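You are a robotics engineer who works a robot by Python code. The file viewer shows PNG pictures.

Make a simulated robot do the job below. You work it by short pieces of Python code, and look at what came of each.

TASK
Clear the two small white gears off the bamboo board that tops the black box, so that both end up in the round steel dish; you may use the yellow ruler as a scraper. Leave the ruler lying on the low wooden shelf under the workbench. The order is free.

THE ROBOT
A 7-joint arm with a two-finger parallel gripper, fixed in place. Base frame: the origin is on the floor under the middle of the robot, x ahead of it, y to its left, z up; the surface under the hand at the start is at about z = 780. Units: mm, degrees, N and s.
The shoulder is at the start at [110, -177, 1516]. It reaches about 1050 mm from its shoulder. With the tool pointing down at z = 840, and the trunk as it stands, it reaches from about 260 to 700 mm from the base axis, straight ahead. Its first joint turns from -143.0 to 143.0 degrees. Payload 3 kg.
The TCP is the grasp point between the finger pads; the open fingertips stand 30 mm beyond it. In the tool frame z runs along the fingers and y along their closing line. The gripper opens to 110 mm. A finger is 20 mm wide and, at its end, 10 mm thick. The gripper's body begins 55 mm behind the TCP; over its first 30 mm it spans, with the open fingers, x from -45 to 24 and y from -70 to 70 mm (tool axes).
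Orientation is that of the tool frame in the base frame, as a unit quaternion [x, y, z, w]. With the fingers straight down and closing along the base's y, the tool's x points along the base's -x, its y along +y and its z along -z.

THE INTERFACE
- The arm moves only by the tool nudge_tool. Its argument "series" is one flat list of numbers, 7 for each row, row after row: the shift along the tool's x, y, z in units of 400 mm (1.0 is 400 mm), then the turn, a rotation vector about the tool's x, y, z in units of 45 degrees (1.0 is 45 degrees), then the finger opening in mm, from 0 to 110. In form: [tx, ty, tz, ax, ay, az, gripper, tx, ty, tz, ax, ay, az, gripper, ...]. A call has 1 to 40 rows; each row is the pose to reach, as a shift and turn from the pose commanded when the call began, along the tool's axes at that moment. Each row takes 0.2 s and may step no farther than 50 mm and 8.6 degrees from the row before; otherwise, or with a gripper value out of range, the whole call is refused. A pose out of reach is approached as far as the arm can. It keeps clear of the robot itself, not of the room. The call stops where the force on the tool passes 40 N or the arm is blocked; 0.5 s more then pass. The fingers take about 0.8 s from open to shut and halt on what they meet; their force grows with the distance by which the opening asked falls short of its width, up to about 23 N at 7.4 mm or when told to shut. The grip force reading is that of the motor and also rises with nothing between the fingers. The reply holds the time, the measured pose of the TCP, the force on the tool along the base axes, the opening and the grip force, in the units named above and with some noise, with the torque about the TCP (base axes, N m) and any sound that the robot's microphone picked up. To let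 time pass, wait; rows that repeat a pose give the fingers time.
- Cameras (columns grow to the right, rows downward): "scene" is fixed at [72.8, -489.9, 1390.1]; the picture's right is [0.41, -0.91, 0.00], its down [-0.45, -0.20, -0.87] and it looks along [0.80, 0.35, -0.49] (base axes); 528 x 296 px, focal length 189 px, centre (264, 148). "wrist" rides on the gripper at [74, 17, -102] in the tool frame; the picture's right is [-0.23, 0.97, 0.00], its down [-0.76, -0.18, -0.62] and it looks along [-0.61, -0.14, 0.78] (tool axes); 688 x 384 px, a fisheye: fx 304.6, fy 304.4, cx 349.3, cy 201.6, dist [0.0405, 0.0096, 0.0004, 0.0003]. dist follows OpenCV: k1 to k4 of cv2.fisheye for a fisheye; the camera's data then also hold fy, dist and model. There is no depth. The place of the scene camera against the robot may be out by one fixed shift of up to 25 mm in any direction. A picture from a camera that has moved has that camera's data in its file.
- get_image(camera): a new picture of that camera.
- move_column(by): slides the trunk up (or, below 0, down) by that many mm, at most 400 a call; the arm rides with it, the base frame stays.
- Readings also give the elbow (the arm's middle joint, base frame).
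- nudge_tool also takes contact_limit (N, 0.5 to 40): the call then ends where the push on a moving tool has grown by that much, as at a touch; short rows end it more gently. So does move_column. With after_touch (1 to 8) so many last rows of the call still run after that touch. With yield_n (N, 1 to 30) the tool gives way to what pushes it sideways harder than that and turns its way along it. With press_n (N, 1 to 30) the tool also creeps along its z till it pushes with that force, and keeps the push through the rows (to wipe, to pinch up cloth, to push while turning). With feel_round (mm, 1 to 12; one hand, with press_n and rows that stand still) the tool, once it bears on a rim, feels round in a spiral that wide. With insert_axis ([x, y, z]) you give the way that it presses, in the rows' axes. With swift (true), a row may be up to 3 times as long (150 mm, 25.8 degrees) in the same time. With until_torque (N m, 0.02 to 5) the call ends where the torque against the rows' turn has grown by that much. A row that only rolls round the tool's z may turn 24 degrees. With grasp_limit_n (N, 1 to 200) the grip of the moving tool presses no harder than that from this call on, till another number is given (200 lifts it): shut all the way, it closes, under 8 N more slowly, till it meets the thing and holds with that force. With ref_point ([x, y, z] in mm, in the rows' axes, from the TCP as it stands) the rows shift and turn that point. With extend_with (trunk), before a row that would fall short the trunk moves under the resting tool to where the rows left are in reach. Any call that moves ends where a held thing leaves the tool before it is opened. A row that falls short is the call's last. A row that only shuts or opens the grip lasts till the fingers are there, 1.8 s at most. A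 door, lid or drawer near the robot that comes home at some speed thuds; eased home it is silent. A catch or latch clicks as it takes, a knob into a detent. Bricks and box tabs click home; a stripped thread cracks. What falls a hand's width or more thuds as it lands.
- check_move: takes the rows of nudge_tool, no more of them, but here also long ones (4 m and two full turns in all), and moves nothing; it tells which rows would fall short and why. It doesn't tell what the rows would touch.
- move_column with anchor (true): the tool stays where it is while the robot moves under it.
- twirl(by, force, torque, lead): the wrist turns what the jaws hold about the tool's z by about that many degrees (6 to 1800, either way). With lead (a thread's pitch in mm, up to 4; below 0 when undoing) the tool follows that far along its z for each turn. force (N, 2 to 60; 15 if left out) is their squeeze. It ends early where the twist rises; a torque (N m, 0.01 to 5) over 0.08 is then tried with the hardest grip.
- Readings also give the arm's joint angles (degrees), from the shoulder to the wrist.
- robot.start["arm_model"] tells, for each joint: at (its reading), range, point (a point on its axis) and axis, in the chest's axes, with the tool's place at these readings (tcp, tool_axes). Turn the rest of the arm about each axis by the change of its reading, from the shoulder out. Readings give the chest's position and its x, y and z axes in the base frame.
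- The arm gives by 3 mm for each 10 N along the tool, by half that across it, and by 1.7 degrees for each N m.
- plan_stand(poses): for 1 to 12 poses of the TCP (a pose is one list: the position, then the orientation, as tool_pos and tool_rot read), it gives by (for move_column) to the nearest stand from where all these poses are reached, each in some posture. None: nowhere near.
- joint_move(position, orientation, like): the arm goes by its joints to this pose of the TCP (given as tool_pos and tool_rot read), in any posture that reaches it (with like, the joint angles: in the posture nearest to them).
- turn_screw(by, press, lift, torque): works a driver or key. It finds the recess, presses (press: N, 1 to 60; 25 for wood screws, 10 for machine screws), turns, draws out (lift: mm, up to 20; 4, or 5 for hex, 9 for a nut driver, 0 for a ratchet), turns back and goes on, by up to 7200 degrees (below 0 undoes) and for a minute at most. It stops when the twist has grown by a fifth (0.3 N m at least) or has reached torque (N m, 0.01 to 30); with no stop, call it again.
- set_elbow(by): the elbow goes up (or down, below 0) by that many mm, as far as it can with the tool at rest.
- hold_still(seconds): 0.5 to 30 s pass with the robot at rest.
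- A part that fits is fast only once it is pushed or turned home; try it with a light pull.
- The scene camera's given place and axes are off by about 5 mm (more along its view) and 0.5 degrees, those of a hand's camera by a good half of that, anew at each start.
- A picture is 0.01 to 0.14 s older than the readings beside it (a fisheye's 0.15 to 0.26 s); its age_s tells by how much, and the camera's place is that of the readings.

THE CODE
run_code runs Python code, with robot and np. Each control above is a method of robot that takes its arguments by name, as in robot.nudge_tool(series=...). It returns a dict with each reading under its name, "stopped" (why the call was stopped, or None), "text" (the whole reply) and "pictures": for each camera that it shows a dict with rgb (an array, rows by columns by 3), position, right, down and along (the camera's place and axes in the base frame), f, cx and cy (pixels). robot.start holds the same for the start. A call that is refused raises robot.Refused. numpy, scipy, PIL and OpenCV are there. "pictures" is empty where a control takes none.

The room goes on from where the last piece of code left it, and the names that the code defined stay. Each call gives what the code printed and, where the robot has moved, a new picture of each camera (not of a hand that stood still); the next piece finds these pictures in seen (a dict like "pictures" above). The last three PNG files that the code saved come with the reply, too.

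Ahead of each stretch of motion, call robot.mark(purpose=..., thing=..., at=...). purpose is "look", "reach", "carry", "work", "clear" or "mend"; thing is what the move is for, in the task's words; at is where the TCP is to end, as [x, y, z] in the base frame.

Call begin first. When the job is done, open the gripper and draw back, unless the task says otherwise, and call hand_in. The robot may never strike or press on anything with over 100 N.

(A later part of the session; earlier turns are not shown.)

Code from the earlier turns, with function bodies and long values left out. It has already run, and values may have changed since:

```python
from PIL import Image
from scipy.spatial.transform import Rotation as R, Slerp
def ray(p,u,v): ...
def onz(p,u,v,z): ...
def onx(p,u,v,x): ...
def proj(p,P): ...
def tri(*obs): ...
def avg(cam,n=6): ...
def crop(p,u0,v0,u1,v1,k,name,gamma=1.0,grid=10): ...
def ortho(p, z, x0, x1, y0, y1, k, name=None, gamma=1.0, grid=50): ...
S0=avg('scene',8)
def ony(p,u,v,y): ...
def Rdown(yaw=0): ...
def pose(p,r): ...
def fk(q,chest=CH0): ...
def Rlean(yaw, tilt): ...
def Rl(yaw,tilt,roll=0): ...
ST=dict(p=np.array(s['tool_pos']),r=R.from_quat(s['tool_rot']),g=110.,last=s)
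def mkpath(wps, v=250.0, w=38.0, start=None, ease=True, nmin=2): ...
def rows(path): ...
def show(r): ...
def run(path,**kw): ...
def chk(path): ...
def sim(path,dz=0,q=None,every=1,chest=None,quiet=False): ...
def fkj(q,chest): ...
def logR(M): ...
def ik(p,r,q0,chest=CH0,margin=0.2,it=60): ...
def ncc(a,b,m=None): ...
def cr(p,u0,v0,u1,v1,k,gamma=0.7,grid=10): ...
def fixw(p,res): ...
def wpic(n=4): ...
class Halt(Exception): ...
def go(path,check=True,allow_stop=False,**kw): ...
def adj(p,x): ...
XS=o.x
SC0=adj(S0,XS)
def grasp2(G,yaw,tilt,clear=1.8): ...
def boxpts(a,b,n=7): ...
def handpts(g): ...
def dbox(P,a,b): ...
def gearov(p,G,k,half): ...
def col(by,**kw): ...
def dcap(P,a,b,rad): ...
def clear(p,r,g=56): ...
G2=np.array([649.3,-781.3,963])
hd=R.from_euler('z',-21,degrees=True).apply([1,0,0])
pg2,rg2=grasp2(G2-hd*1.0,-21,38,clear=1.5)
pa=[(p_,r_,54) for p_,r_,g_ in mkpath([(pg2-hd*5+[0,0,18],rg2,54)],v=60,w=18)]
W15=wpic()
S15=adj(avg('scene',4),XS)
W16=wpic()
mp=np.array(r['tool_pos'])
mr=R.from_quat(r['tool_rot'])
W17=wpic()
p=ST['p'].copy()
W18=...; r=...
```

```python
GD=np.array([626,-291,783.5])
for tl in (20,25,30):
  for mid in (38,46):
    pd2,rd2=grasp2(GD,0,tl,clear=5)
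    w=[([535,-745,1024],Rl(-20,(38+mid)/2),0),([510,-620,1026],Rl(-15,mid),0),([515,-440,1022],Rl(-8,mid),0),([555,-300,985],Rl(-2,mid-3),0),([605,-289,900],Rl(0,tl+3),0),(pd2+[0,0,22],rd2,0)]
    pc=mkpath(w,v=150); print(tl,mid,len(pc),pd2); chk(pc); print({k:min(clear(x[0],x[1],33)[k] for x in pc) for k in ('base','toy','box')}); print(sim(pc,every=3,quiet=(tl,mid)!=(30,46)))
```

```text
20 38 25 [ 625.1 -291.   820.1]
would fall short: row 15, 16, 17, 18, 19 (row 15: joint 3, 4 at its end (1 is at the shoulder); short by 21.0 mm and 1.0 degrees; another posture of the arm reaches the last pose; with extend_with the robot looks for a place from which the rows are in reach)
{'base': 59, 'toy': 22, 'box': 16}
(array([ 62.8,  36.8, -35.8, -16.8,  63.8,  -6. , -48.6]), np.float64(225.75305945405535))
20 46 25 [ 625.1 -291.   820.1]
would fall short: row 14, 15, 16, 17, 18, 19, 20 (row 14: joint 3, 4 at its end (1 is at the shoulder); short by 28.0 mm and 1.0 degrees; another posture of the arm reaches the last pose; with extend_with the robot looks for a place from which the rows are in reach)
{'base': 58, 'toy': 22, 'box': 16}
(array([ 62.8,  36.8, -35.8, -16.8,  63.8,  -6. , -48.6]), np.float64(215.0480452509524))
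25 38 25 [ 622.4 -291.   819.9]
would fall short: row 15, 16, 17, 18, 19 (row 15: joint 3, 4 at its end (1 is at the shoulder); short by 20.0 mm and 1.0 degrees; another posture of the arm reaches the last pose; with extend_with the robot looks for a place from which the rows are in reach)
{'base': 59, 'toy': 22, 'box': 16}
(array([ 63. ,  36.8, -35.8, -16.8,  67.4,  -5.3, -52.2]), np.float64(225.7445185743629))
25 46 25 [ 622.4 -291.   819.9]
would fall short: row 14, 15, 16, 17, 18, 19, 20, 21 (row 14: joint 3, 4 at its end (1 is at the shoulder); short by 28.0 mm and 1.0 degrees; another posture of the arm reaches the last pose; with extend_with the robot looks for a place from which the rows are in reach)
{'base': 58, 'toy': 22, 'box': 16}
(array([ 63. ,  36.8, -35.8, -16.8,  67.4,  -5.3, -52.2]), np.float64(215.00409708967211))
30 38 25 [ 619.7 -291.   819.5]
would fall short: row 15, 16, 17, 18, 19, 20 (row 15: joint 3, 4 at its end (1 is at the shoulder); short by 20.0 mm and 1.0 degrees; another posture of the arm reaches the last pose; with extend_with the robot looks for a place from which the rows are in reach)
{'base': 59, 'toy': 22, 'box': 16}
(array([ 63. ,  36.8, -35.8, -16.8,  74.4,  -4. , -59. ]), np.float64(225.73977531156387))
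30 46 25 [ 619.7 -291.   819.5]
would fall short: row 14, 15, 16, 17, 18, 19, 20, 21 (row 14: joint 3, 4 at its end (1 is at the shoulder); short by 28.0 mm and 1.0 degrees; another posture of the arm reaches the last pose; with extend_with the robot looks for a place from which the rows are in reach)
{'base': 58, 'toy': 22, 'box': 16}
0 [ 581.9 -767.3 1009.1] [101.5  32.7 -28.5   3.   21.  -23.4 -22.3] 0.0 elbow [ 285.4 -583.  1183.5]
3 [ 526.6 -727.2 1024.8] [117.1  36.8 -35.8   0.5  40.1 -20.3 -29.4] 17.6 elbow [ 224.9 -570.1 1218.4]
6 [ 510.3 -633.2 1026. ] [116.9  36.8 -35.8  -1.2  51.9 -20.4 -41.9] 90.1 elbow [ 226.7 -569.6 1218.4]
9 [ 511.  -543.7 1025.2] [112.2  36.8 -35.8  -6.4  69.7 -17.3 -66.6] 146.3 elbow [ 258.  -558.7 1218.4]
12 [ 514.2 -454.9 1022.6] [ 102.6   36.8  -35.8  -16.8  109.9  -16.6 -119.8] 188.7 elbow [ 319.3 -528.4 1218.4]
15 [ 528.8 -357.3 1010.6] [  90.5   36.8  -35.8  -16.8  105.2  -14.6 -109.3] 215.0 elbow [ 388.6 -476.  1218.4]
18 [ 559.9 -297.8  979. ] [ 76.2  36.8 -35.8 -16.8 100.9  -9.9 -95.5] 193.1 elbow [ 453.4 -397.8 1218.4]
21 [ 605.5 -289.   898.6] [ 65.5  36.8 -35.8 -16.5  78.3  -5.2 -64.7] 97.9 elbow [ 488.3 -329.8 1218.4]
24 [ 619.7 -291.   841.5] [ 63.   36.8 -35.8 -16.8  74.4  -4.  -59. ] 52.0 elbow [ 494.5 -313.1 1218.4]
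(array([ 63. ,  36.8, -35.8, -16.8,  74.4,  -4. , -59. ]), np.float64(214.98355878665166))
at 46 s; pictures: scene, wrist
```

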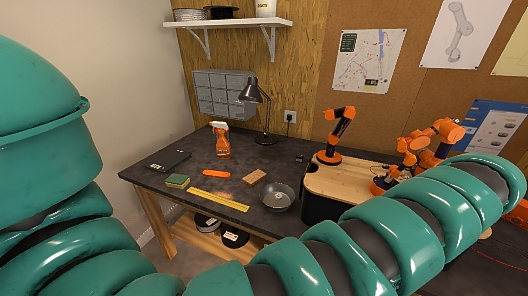

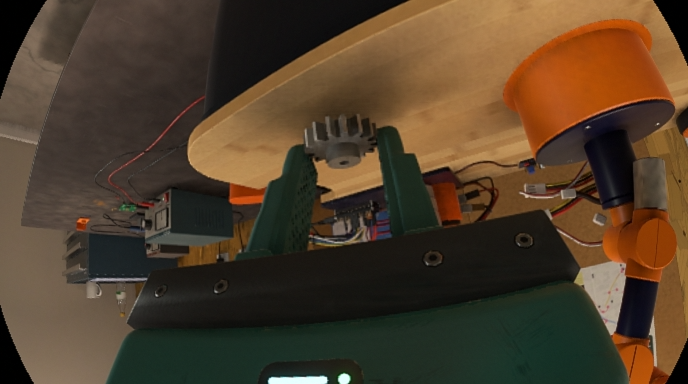

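```python
r=go(mkpath([([565,-761,1022],Rl(-20,40),0),([535,-745,1028],Rl(-19,44),0)],v=80,w=15))
r=col(195,anchor=True)
W19=wpic()
Image.fromarray(np.hstack([cr(W18,285,100,405,190,7,0.6),cr(W19,285,100,405,190,7,0.6)])).save('a.png')
for tl in (25,30):
  for mid in (38,44):
    pd2,rd2=grasp2(GD,0,tl,clear=5)
    w=[([512,-620,1028],Rl(-15,mid),0),([515,-440,1022],Rl(-8,mid-2),0),([555,-300,985],Rl(-2,mid-6),0),([605,-289,900],Rl(0,tl+2),0),(pd2+[0,0,22],rd2,0)]
    pc=mkpath(w,v=150); print(tl,mid,len(pc),pd2); chk(pc); print({k:min(clear(x[0],x[1],33)[k] for x in pc) for k in ('base','toy','box')}); print(sim(pc,every=3,quiet=(tl,mid)!=(30,44)))
```

```text
RESYNC to measured
stopped: None
time_s: 47.8
tool_pos: [537.2, -743.3, 1028.0]
tool_rot: [0.153, 0.915, -0.061, 0.368]
contact_force: [-0.1, 0.3, 0.0]
moment: [-0.01, -0.01, -0.02]
opening: 33.1
gripper_force: 11.0
joint angles: [108.9, 20.6, -35.7, 13.1, -6.0, -30.7, -33.2]
elbow: [269.3, -521.9, 1108.3]
joints allow a turn about the tool's z of: [200.0, -140.0]
trunk travel left (down, up): [-626.0, 264.0]
chest position: [1.3, -3.0, 1234.7]
chest axes: [[1.0, -0.0004, -0.001], [0.0004, 1.0, 0.0032], [0.001, -0.0032, 1.0]]
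stops so far: 1, the hardest at 55 N
rows 7 err [2.2 1.7 0. ] 0.2
stopped: None
time_s: 51.5
tool_pos: [535.8, -743.9, 1027.8]
tool_rot: [0.153, 0.914, -0.061, 0.37]
contact_force: [0.4, 0.3, 0.4]
moment: [0.02, -0.02, 0.02]
opening: 33.1
gripper_force: 11.1
joint angles: [111.5, 14.9, -33.1, 8.9, -10.5, -22.7, -46.8]
elbow: [265.1, -502.0, 1193.8]
trunk travel left (down, up): [-821.0, 69.0]
chest position: [2.1, -3.5, 1426.4]
chest axes: [[1.0, 0.0, -0.0009], [0.0, 1.0, 0.0031], [0.0009, -0.0031, 1.0]]
stops so far: 1, the hardest at 55 N
25 38 23 [ 622.4 -291.   819.9]
every row is in reach
{'base': 54, 'toy': 52, 'box': 19}
(array([ 53.5,   2.8, -25.9,  21.7, -32. , -26.9, -51.5]), np.float64(0.04474775847410082))
25 44 23 [ 622.4 -291.   819.9]
every row is in reach
{'base': 54, 'toy': 52, 'box': 19}
(array([ 54.7,   2.6, -26.6,  21.5, -33.2, -26.6, -52.2]), np.float64(0.042466863926624875))
30 38 23 [ 619.7 -291.   819.5]
every row is in reach
{'base': 54, 'toy': 52, 'box': 19}
(array([ 55.4,   1.6, -25.5,  22.4, -26.2, -25.8, -56.9]), np.float64(0.044744760896248244))
30 44 23 [ 619.7 -291.   819.5]
every row is in reach
{'base': 54, 'toy': 52, 'box': 19}
0 [ 533.8 -736.9 1027.8] [114.5  15.1 -34.7   8.9 -11.  -23.6 -46.7] 0.0 elbow [ 263.7 -511.9 1195.4]
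3 [ 515.1 -658.1 1028. ] [102.4   6.8 -35.7  21.1 -25.8 -32.3 -70.4] 0.0 elbow [ 351.3 -391.  1160.3]
6 [ 512.2 -570.3 1027.5] [ 89.4   4.7 -35.8  27.3 -31.2 -35.8 -80.4] 0.0 elbow [ 393.  -308.6 1156.3]
9 [ 513.8 -481.5 1024.3] [ 76.3   3.5 -35.8  31.5 -35.8 -37.6 -85.9] 0.0 elbow [ 412.5 -229.6 1154.8]
12 [ 521.2 -389.3 1016.3] [ 61.9   2.7 -35.8  34.3 -39.8 -37.6 -86.9] 0.0 elbow [ 411.6 -144.4 1154.1]
15 [ 549.2 -305.4  991.2] [ 50.2   1.1 -35.5  33.6 -38.9 -34.3 -81. ] 0.0 elbow [ 387.2  -71.6 1151.3]
18 [ 593.1 -290.   926.6] [ 52.6   0.4 -31.7  28.3 -33.7 -30.1 -69.7] 0.0 elbow [ 376.8  -86.2 1119.9]
21 [ 618.5 -290.4  848.7] [ 56.3   1.2 -26.7  22.7 -27.8 -25.9 -58.9] 0.0 elbow [ 368.8 -126.7 1080.9]
22 [ 619.7 -291.   841.5] [ 56.5   1.3 -26.2  22.2 -27.2 -25.5 -57.9] 0.0 elbow [ 368.  -131.2 1077.3]
(array([ 56.5,   1.3, -26.2,  22.2, -27.2, -25.5, -57.9]), np.float64(0.042449809301107))
at 51 s; pictures: scene, wrist, a.png
```

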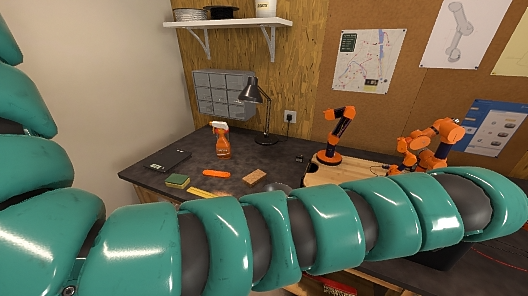

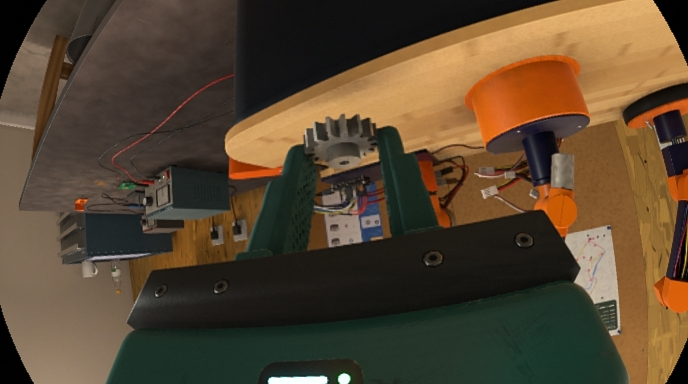

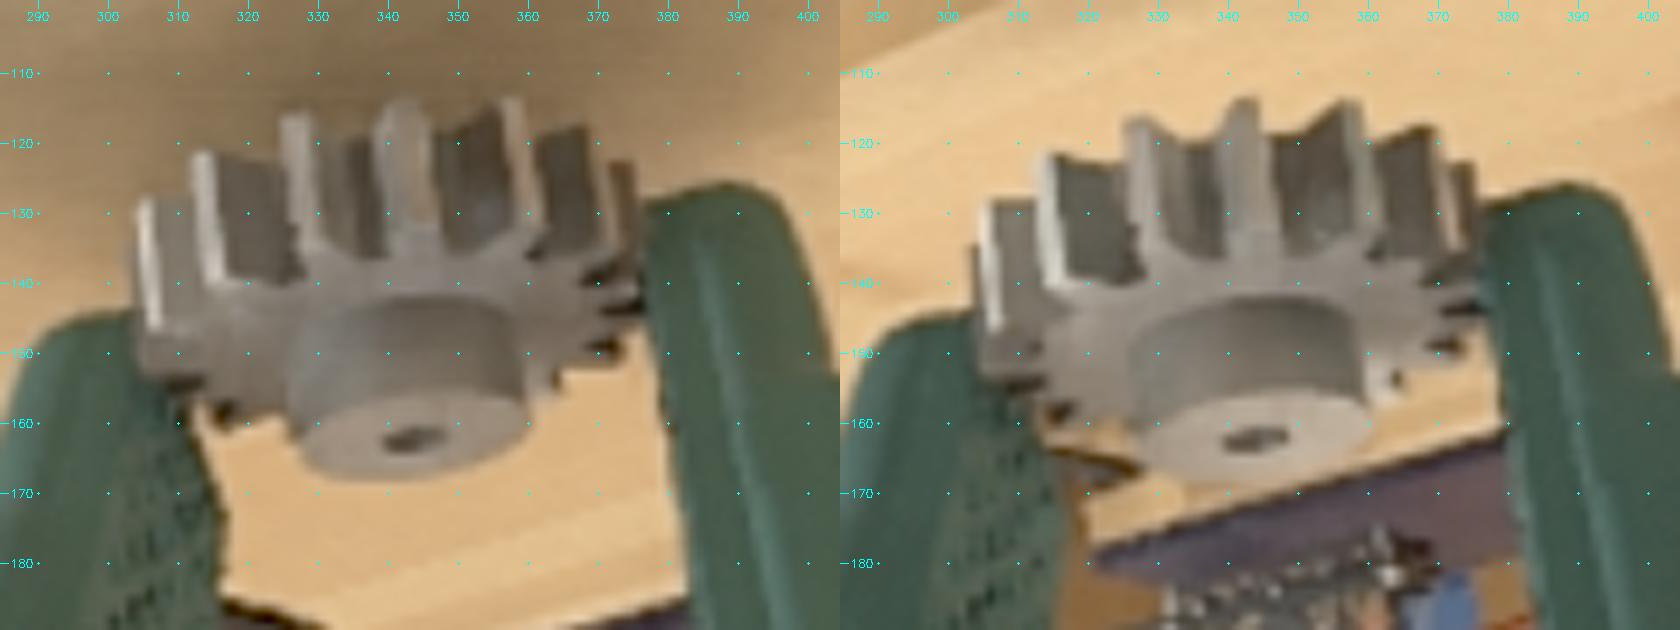

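```python
tl=30; mid=43
pd2,rd2=grasp2(np.array([625,-290,783.5]),0,tl,clear=4)
w=[([512,-620,1032],Rl(-15,mid),0),([515,-440,1026],Rl(-8,mid-2),0),([555,-297,985],Rl(-2,mid-6),0),([605,-287,900],Rl(0,tl+2),0),(pd2+[-2,0,24],rd2,0)]
r=go(mkpath(w,v=150))
W20=wpic()
ortho(W20,792,570,730,-370,-210,5,'a.png',gamma=.7,grid=20);
```

```text
RESYNC to measured
stopped: None
time_s: 61.0
tool_pos: [619.0, -290.9, 841.8]
tool_rot: [-0.002, 0.966, -0.001, 0.26]
contact_force: [0.0, 0.5, 0.1]
moment: [0.03, -0.01, 0.0]
opening: 33.1
gripper_force: 11.0
joint angles: [-7.8, 1.2, 24.3, 23.4, 42.9, -22.1, 11.3]
elbow: [285.8, -325.2, 1057.0]
joints allow a turn about the tool's z of: [230.0, -190.0]
trunk travel left (down, up): [-821.0, 69.0]
chest position: [1.4, -2.5, 1429.5]
chest axes: [[1.0, 0.0001, -0.0012], [-0.0001, 1.0, 0.0019], [0.0012, -0.0019, 1.0]]
stops so far: 1, the hardest at 55 N
rows 23 err [ 2.3 -0.9 -0.7] 0.29
at 61 s; pictures: scene, wrist, a.png
```

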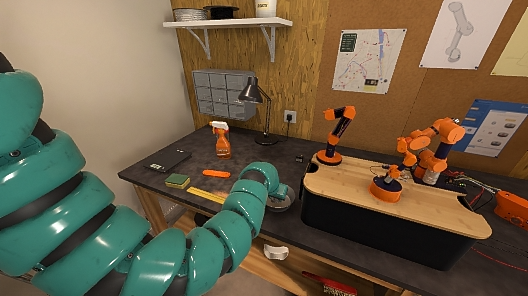

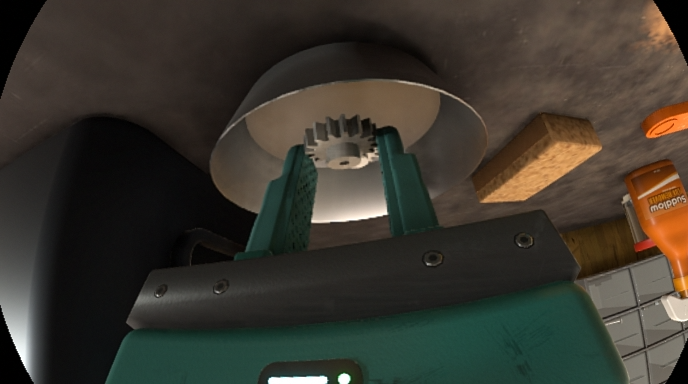

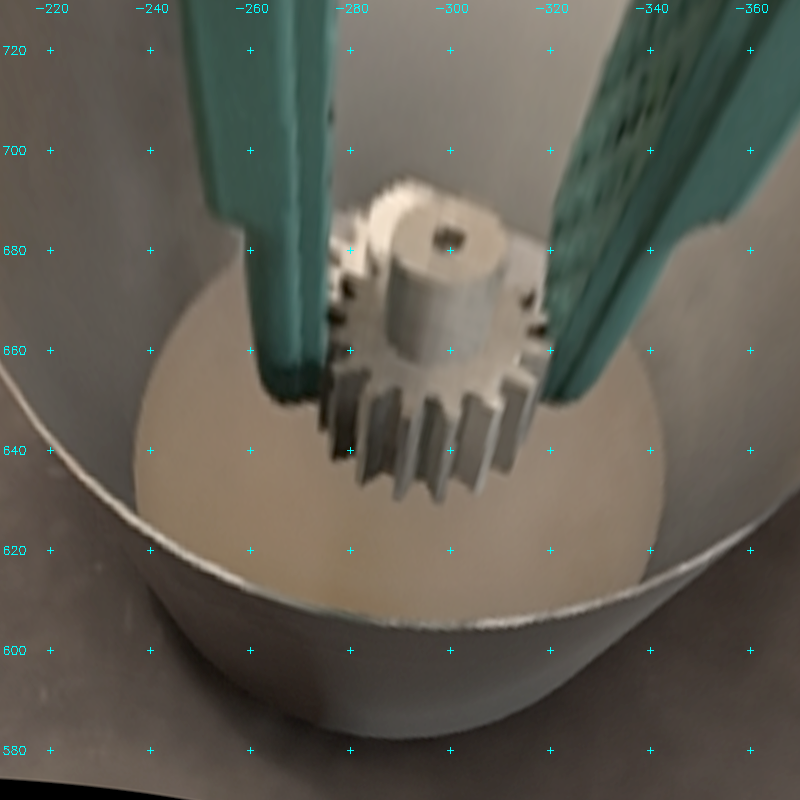

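```python
r=go(mkpath([(pd2+[0,0,-1.5],rd2,0)],v=25,ease=False),contact_limit=2.5,allow_stop=True)
print(r['tool_pos'],pd2)
if r['tool_pos'][2]<pd2[2]+8:
    robot.mark(purpose='clear',thing='right small white gear',at=[608,-287,880])
    r=go([(ST['p'].copy(),ST['r'],47)],check=False)
W21=wpic()
```

```text
RESYNC to measured
stopped: stopped in row 5: the force on the tool changed by as much as was asked; the commanded pose now lies on the row's line, as far along as the tool got
time_s: 62.9
tool_pos: [618.6, -289.4, 816.7]
tool_rot: [0.001, 0.966, -0.001, 0.26]
contact_force: [-0.6, -0.3, 0.3]
moment: [-0.02, -0.02, 0.0]
opening: 33.1
gripper_force: 11.3
joint angles: [-10.1, 1.1, 23.2, 22.1, 40.9, -20.8, 10.5]
elbow: [284.0, -316.5, 1042.7]
joints allow a turn about the tool's z of: [230.0, -190.0]
trunk travel left (down, up): [-821.0, 69.0]
chest position: [1.3, -2.5, 1429.5]
chest axes: [[1.0, 0.0, -0.0011], [0.0, 1.0, 0.0019], [0.0011, -0.0019, 1.0]]
stops so far: 1, the hardest at 55 N
stopped in row 5: the force on the tool changed by as much as was asked; the commanded pose now lies on the row's line, as far along as the tool got
rows 5 err [-0.1  0.6 -0.3] 0.21
[618.6, -289.4, 816.7] [ 618.7 -290.   818.5]
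stopped: None
time_s: 63.6
tool_pos: [617.6, -289.3, 816.9]
tool_rot: [0.003, 0.966, -0.001, 0.259]
contact_force: [-0.2, 0.0, 0.1]
mean force: [0.09, -0.13, 0.15]
moment: [0.0, -0.01, 0.03]
opening: 47.0
gripper_force: 0.0
joint angles: [-10.1, 1.1, 23.2, 22.1, 40.9, -20.9, 10.5]
elbow: [284.0, -316.5, 1042.7]
joints allow a turn about the tool's z of: [230.0, -190.0]
trunk travel left (down, up): [-821.0, 69.0]
chest position: [1.4, -2.4, 1429.5]
chest axes: [[1.0, 0.0, -0.0012], [0.0, 1.0, 0.0019], [0.0012, -0.0019, 1.0]]
stops so far: 1, the hardest at 55 N
rows 1 err [-1.   0.1  0.2] 0.25
at 64 s; pictures: scene, wrist
```

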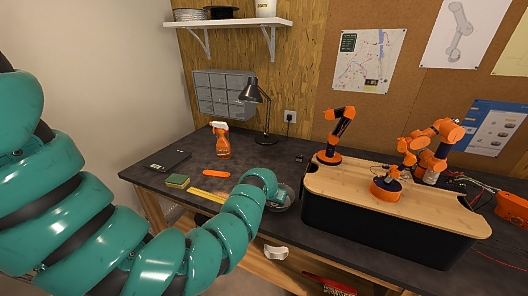

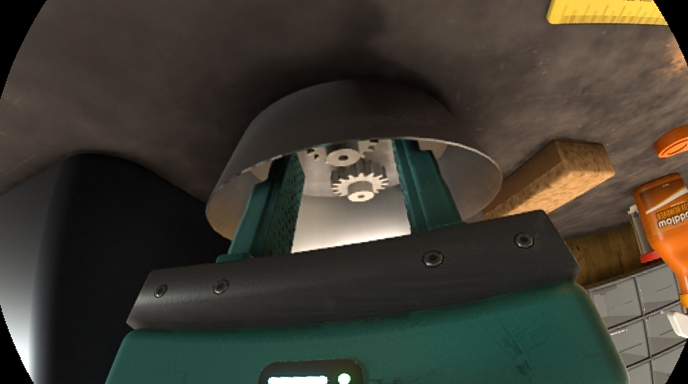

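```python
crop(S0,200,200,330,270,11,'a.png',0.6)
print('ruler corner from wrist',onz(W21,549,23,783))
print('top lower edge',onx(SC0,270,233,496),'apron',onx(SC0,270,238.5,533),onx(SC0,270,238.5,545))
print('shelf at leg',ony(SC0,171,232,461),[onz(SC0,u,v,205) for u,v in ((174,233.5),(210,252),(250,274),(286,293))])
for yaw in (90,-90):
    w=[([606,-287,880],Rl(0,27),47),([570,-130,885],Rl(yaw*.7,8),54),([559,-39,850],Rdown(yaw),56)]
    pa=mkpath(w,v=200); pb=mkpath([([559,-39,810],Rdown(yaw),56)],start=pa[-1]); pc=mkpath([([540,-50,860],Rdown(yaw),56),([385,-200,860],Rdown(yaw),56)],start=pb[-1],v=240)
    pd=mkpath([([660,-220,860],Rdown(yaw),56),([660,-220,790],Rdown(yaw),56)],start=pc[-1],v=240)
    print(yaw,len(pa+pb+pc+pd)); chk((pa+pb+pc+pd)); sim(pa+pb+pc+pd,every=4)
```

```text
ruler corner from wrist [ 575.4 -195.   783. ]
top lower edge [ 496.  -322.6  774.4] apron [ 533.  -309.2  685.9] [ 545.  -304.6  667.4]
shelf at leg [605.6 461.  217.2] [array([610.6, 442. , 205. ]), array([602.8, 126.1, 205. ]), array([ 588.6, -169.5,  205. ]), array([ 581.4, -390.6,  205. ])]
90 42
Traceback (most recent call last):
  File "code39", line 10, in <module>
    print(yaw,len(pa+pb+pc+pd)); chk((pa+pb+pc+pd)); sim(pa+pb+pc+pd,every=4)
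                                 ~~~^^^^^^^^^^^^^^^
  File "code7", line 36, in chk
    def chk(path): print(robot.check_move(series=rows(path))['text'])
                         ~~~~~~~~~~~~~~~~^^^^^^^^^^^^^^^^^^^
Refused: series must be a list of 7 to 280 entries
at 64 s; pictures: a.png
```

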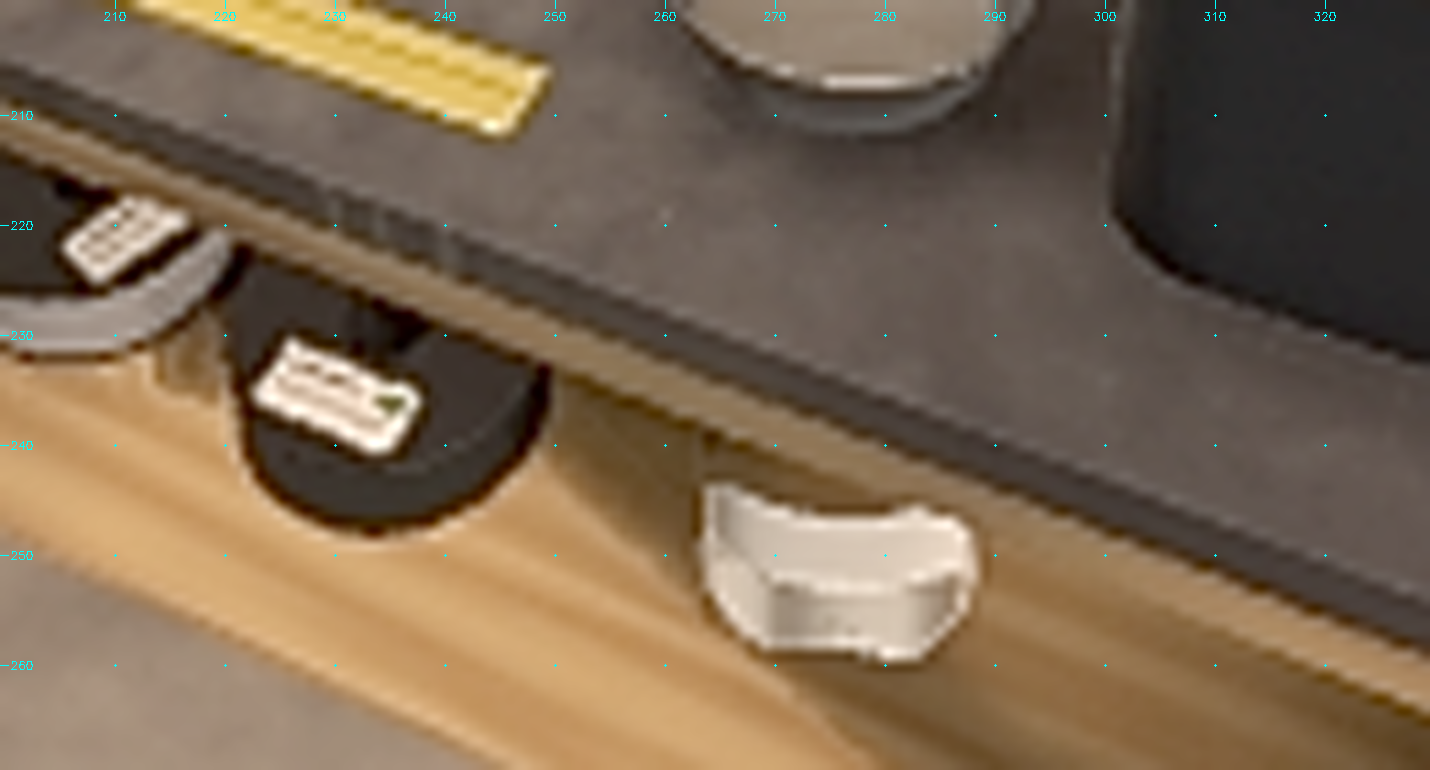

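```python
print('top edge',onz(SC0,270,233,780),'apron',onx(SC0,270,241.3,533),onx(SC0,270,241.3,548))
for yaw in (90,-90):
    w=[([606,-287,880],Rl(0,27),47),([570,-130,885],Rl(yaw*.7,8),54),([559,-39,850],Rdown(yaw),56)]
    pa=mkpath(w,v=200); pb=mkpath([([559,-39,810],Rdown(yaw),56)],start=pa[-1]); pc=mkpath([([540,-50,860],Rdown(yaw),56),([390,-200,860],Rdown(yaw),56)],start=pb[-1],v=240)
    pd=mkpath([([660,-220,860],Rdown(yaw),56),([660,-220,800],Rdown(yaw),56)],start=pc[-1],v=240)
    al=pa+pb[-1:]+pc[1:]+pd[1:]
    print(yaw,len(al)); chk(al); sim(al,every=4)
```

```text
top edge [ 492.2 -324.1  780. ] apron [ 533.  -309.5  667.8] [ 548.  -303.8  644.1]
90 37
every row is in reach
0 [ 616.5 -289.3  828.7] [-10.5   5.1  22.6  19.3  42.7 -22.1   1.5] 0.0 elbow [ 297.3 -292.5 1062.9]
4 [ 593.7 -265.2  882.8] [-12.    5.   27.9  21.8  56.2 -27.2  -8.1] 0.0 elbow [ 296.1 -319.7 1098.6]
8 [ 577.8 -182.2  884.8] [-20.5   5.9  27.8  21.7  59.2 -31.2 -28.1] 0.0 elbow [ 325.7 -285.8 1100.5]
12 [564.5 -90.3 874.8] [-33.5   7.1  26.   20.6  52.9 -34.4 -47.3] 0.0 elbow [ 356.6 -214.3 1092.2]
16 [559. -39. 810.] [-40.2   8.   20.3  17.3  36.9 -32.5 -63.4] 0.0 elbow [ 358.3 -139.6 1063.3]
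20 [484.7 -98.1 860. ] [-35.7   2.9  27.9  24.2  56.9 -34.1 -48.5] 0.0 elbow [ 313.5 -249.6 1094.4]
24 [ 390. -200.  860.] [-19.9  -2.6  32.1  28.5  63.4 -31.  -48.6] 0.0 elbow [ 225.7 -344.8 1131.4]
28 [ 565.1 -213.   860. ] [-25.3   6.6  27.6  18.6  51.8 -33.5 -77.6] 0.0 elbow [ 343.2 -261.8 1101.7]
32 [ 657.7 -219.8  860. ] [-19.2  13.7  20.   12.9  29.3 -33.  -94.5] 0.0 elbow [ 432.5 -201.9 1107.8]
36 [ 660. -220.  800.] [-10.2  14.6  12.4  10.2  17.6 -29.2 -98.4] 0.0 elbow [ 451.4 -189.2 1091.6]
-90 37
every row is in reach
0 [ 616.5 -289.3  828.7] [-10.5   5.1  22.6  19.3  42.7 -22.1   1.5] 0.0 elbow [ 297.3 -292.5 1062.9]
4 [ 593.7 -265.2  882.8] [-17.9   4.2  28.3  22.5  45.8 -27.9  35.1] 0.0 elbow [ 299.6 -305.1 1099.7]
8 [ 577.8 -182.2  884.8] [-29.2   5.4  27.5  22.6  42.9 -33.7  73.4] 0.0 elbow [ 333.6 -253.2 1096.5]
12 [564.5 -90.3 874.8] [-35.3   7.3  24.1  21.4  42.5 -36.6 105.8] 0.0 elbow [ 358.8 -192.6 1081.7]
16 [559. -39. 810.] [-36.7   8.1  18.3  18.3  33.5 -33.4 116.5] 0.0 elbow [ 355.7 -140.3 1052.8]
20 [484.7 -98.1 860. ] [-30.7   3.4  24.9  25.4  52.1 -35.9 130.1] 0.0 elbow [ 307.7 -247.  1073.6]
24 [ 390. -200.  860.] [-14.3  -1.8  29.1  29.6  59.1 -33.2 128.5] 0.0 elbow [ 212.6 -340.8 1105.6]
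28 [ 565.1 -213.   860. ] [-20.9   6.9  25.3  20.   48.1 -34.7 102.9] 0.0 elbow [ 341.  -264.1 1087.2]
32 [ 657.7 -219.8  860. ] [-16.9  13.5  18.6  13.9  28.  -33.7  86.4] 0.0 elbow [ 430.4 -205.6 1099.8]
36 [ 660. -220.  800.] [ -8.9  14.4  11.6  10.8  16.7 -29.6  82.1] 0.0 elbow [ 448.9 -190.8 1086.8]
at 64 s; pictures: scene, wrist
```

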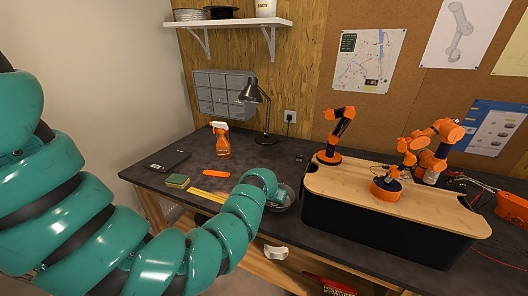

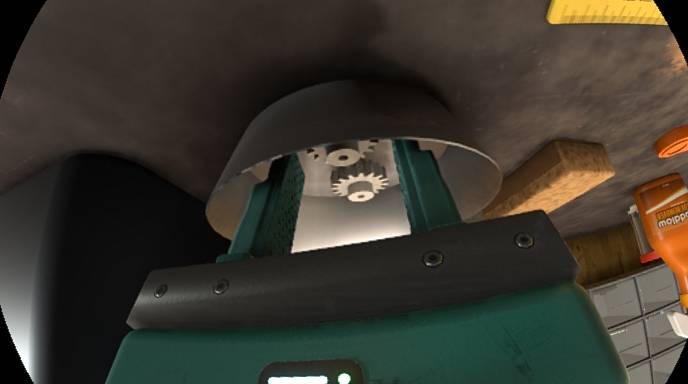

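```python
r=go(mkpath([([608,-287,875],Rl(0,29),47)],v=80))
W22=wpic()
robot.mark(purpose='reach',thing='yellow ruler',at=[559,-39,811])
RR=Rdown(90)
r=go(mkpath([([572,-140,882],Rl(58,10),54),([559,-39,848],RR,58)],v=200))
W23=wpic(); S23=adj(avg('scene',4),XS)
ortho(W23,783,480,640,-220,150,4,'a.png',gamma=.8,grid=20);
crop(W23,0,0,688,384,2.2,'b.png',0.85,40)
crop(W22,180,0,520,240,4,'c.png',0.85,0)
```

```text
stopped: None
time_s: 65.3
tool_pos: [607.6, -288.0, 875.3]
tool_rot: [0.002, 0.969, 0.0, 0.249]
contact_force: [-0.2, 0.2, 0.2]
moment: [0.0, -0.02, -0.01]
opening: 47.0
gripper_force: 0.0
joint angles: [-2.3, 1.2, 24.8, 26.2, 44.2, -25.1, 14.3]
elbow: [278.3, -330.1, 1070.9]
joints allow a turn about the tool's z of: [230.0, -190.0]
trunk travel left (down, up): [-821.0, 69.0]
chest position: [1.3, -2.5, 1429.5]
chest axes: [[1.0, 0.0, -0.0012], [0.0, 1.0, 0.0019], [0.0012, -0.0019, 1.0]]
stops so far: 1, the hardest at 55 N
rows 6 err [-0.4 -1.   0.3] 0.29
RESYNC to measured
stopped: None
time_s: 68.7
tool_pos: [557.4, -41.3, 850.0]
tool_rot: [0.708, -0.707, -0.002, 0.001]
contact_force: [0.0, -1.2, -0.1]
moment: [-0.01, -0.03, 0.03]
opening: 56.9
gripper_force: 0.1
joint angles: [-39.5, 5.4, 24.0, 22.0, 47.8, -35.0, -51.8]
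elbow: [385.5, -175.8, 1089.9]
joints allow a turn about the tool's z of: [260.0, -120.0]
trunk travel left (down, up): [-821.0, 69.0]
chest position: [1.9, -2.7, 1430.3]
chest axes: [[1.0, 0.0, -0.0014], [0.0, 1.0, 0.0012], [0.0014, -0.0012, 1.0]]
stops so far: 1, the hardest at 55 N
rows 15 err [-1.6 -2.3  2. ] 0.27
at 69 s; pictures: scene, wrist, a.png, b.png, c.png
```

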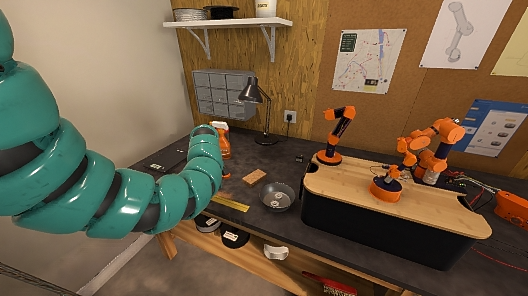

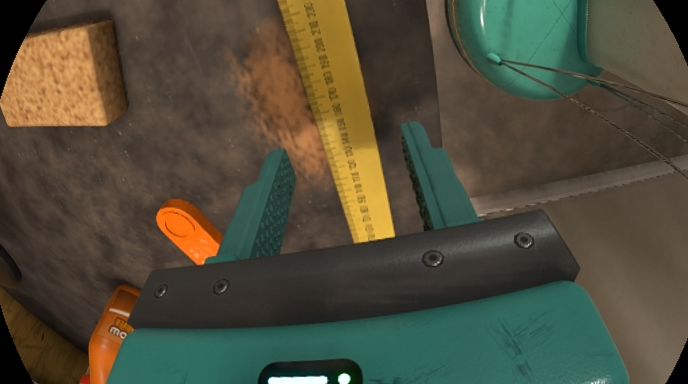

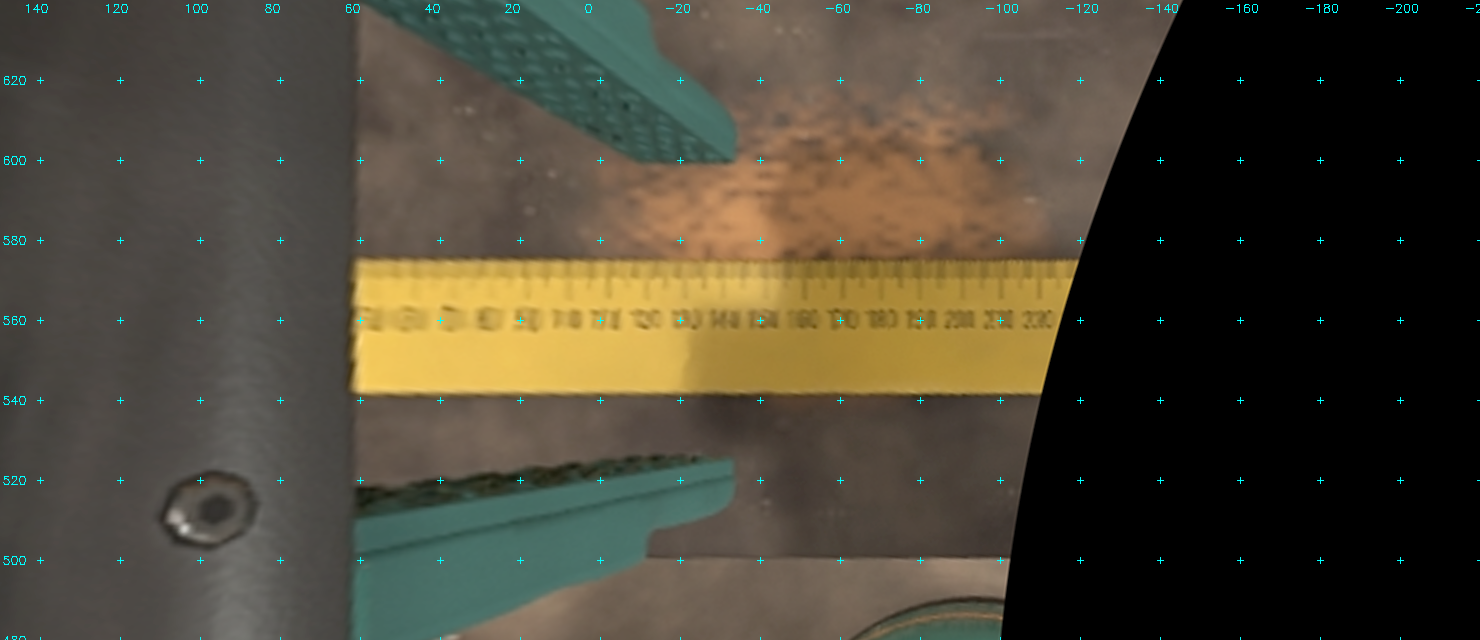

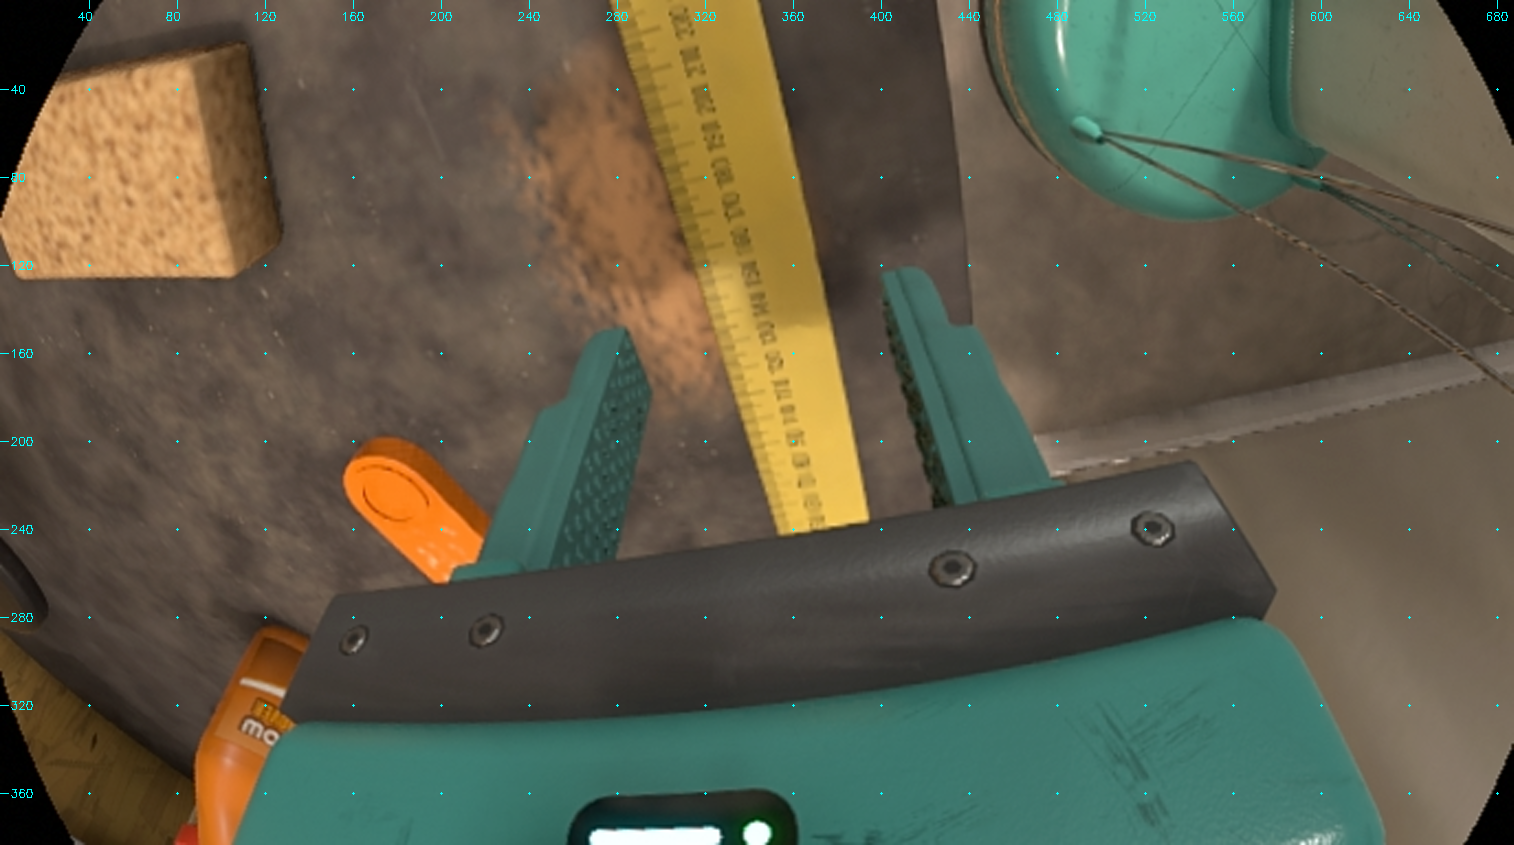

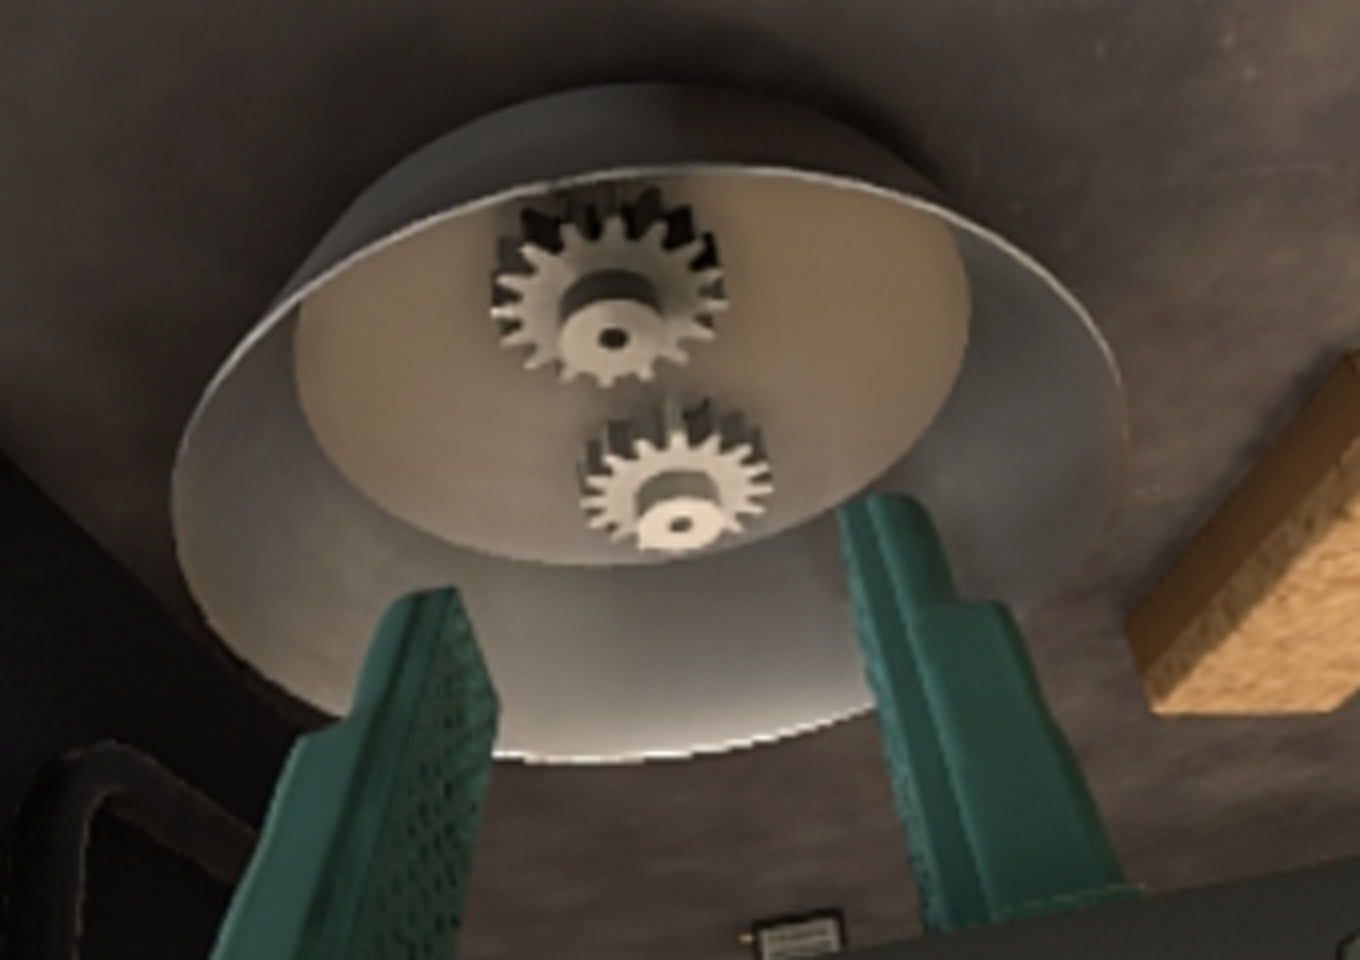

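```python
r=go(mkpath([([558.4,-40.5,816],RR,52)],v=25,ease=False)+[(np.array([558.4,-40.5,z]),RR,52) for z in (813,811,809.5)],contact_limit=2.5,allow_stop=True)
W24=wpic()
crop(W24,240,80,460,230,6,'b.png',0.8,20)
print(R.from_quat(r['tool_rot']).as_matrix().round(4).tolist())
```

```text
RESYNC to measured
stopped: None
time_s: 71.0
tool_pos: [560.6, -38.2, 809.6]
tool_rot: [0.707, -0.707, 0.002, 0.0]
contact_force: [0.7, 0.5, -0.7]
moment: [-0.02, -0.04, 0.01]
opening: 51.1
gripper_force: 0.0
joint angles: [-43.8, 5.3, 23.0, 19.6, 44.1, -32.5, -54.7]
elbow: [382.0, -160.8, 1073.0]
joints allow a turn about the tool's z of: [250.0, -120.0]
trunk travel left (down, up): [-821.0, 69.0]
chest position: [2.0, -2.6, 1430.3]
chest axes: [[1.0, 0.0, -0.0015], [0.0, 1.0, 0.0011], [0.0015, -0.0011, 1.0]]
stops so far: 1, the hardest at 55 N
rows 10 err [2.2 2.3 0.1] 0.23
[[-0.0, -1.0, 0.0028], [-1.0, -0.0, -0.0028], [0.0028, -0.0028, -1.0]]
at 71 s; pictures: scene, wrist, b.png
```

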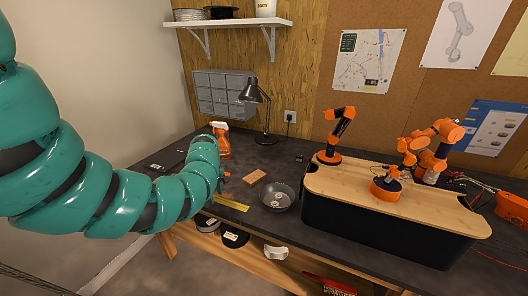

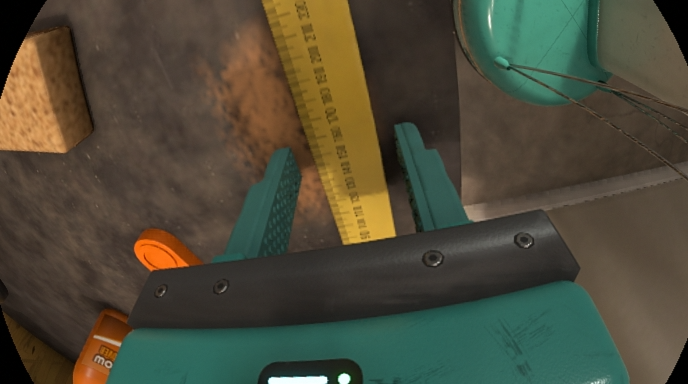

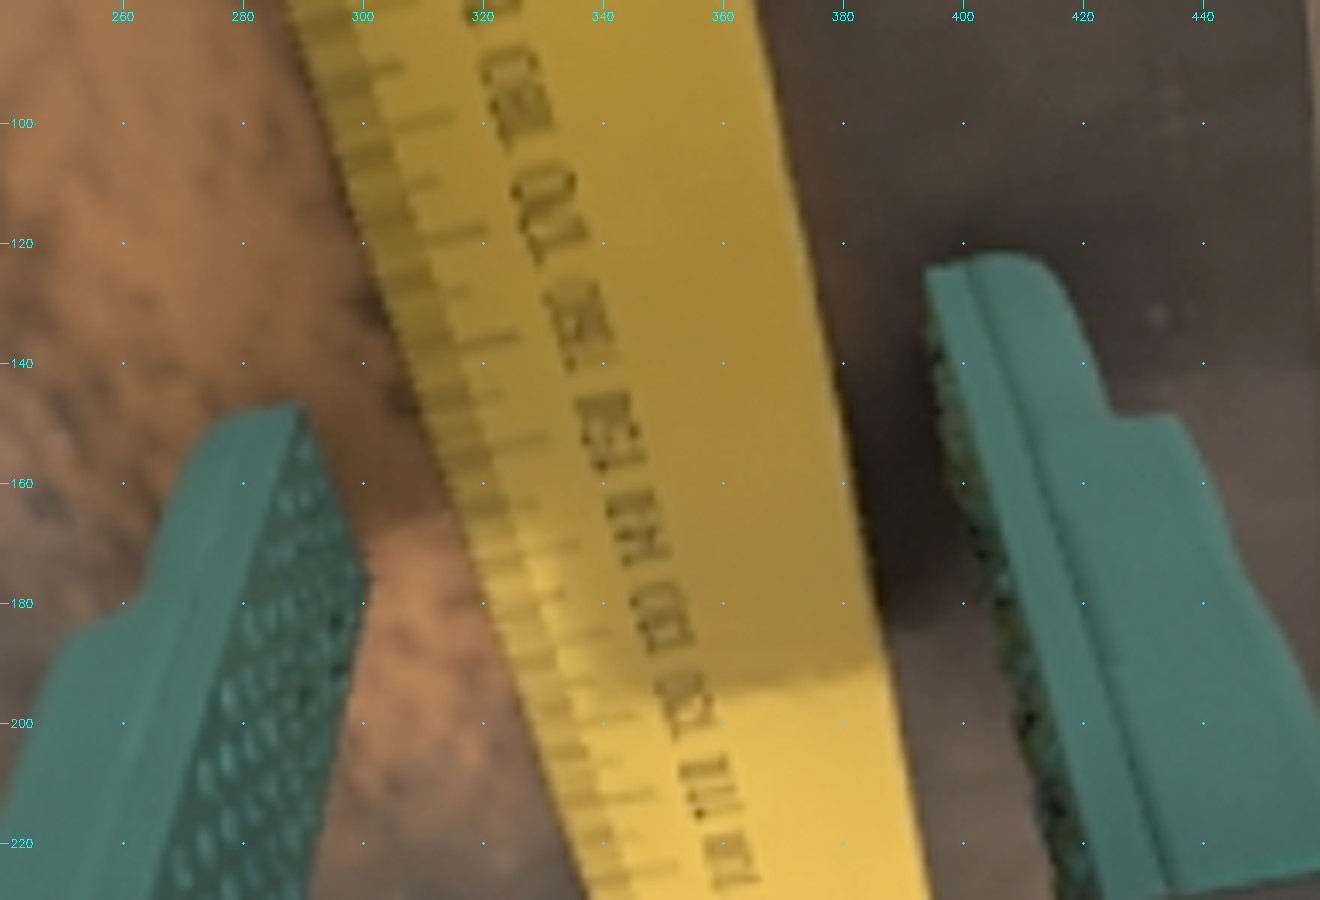

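```python
p=ST['p'].copy()
r=go([(p+[-0.3*i,-0.2*i,-1.2*i],RR,52) for i in range(1,6)],contact_limit=2.0,allow_stop=True)
W25=wpic()
crop(W25,240,80,460,230,6,'b.png',0.8,20)
```

```text
RESYNC to measured
stopped: stopped in row 2: the force on the tool changed by as much as was asked; the commanded pose now lies on the row's line, as far along as the tool got
time_s: 71.8
tool_pos: [560.8, -38.5, 810.6]
tool_rot: [0.707, -0.707, 0.002, 0.0]
contact_force: [-1.2, 0.3, 0.6]
moment: [-0.02, 0.02, -0.01]
opening: 51.1
gripper_force: 0.1
joint angles: [-43.7, 5.3, 23.0, 19.6, 44.1, -32.5, -54.7]
elbow: [382.0, -160.8, 1073.0]
joints allow a turn about the tool's z of: [250.0, -110.0]
trunk travel left (down, up): [-821.0, 69.0]
chest position: [2.0, -2.6, 1430.3]
chest axes: [[1.0, 0.0, -0.0014], [0.0, 1.0, 0.0011], [0.0014, -0.0011, 1.0]]
stops so far: 1, the hardest at 55 N
stopped in row 2: the force on the tool changed by as much as was asked; the commanded pose now lies on the row's line, as far along as the tool got
rows 5 err [1.7 0.7 7. ] 0.23
at 72 s; pictures: scene, wrist, b.png
```

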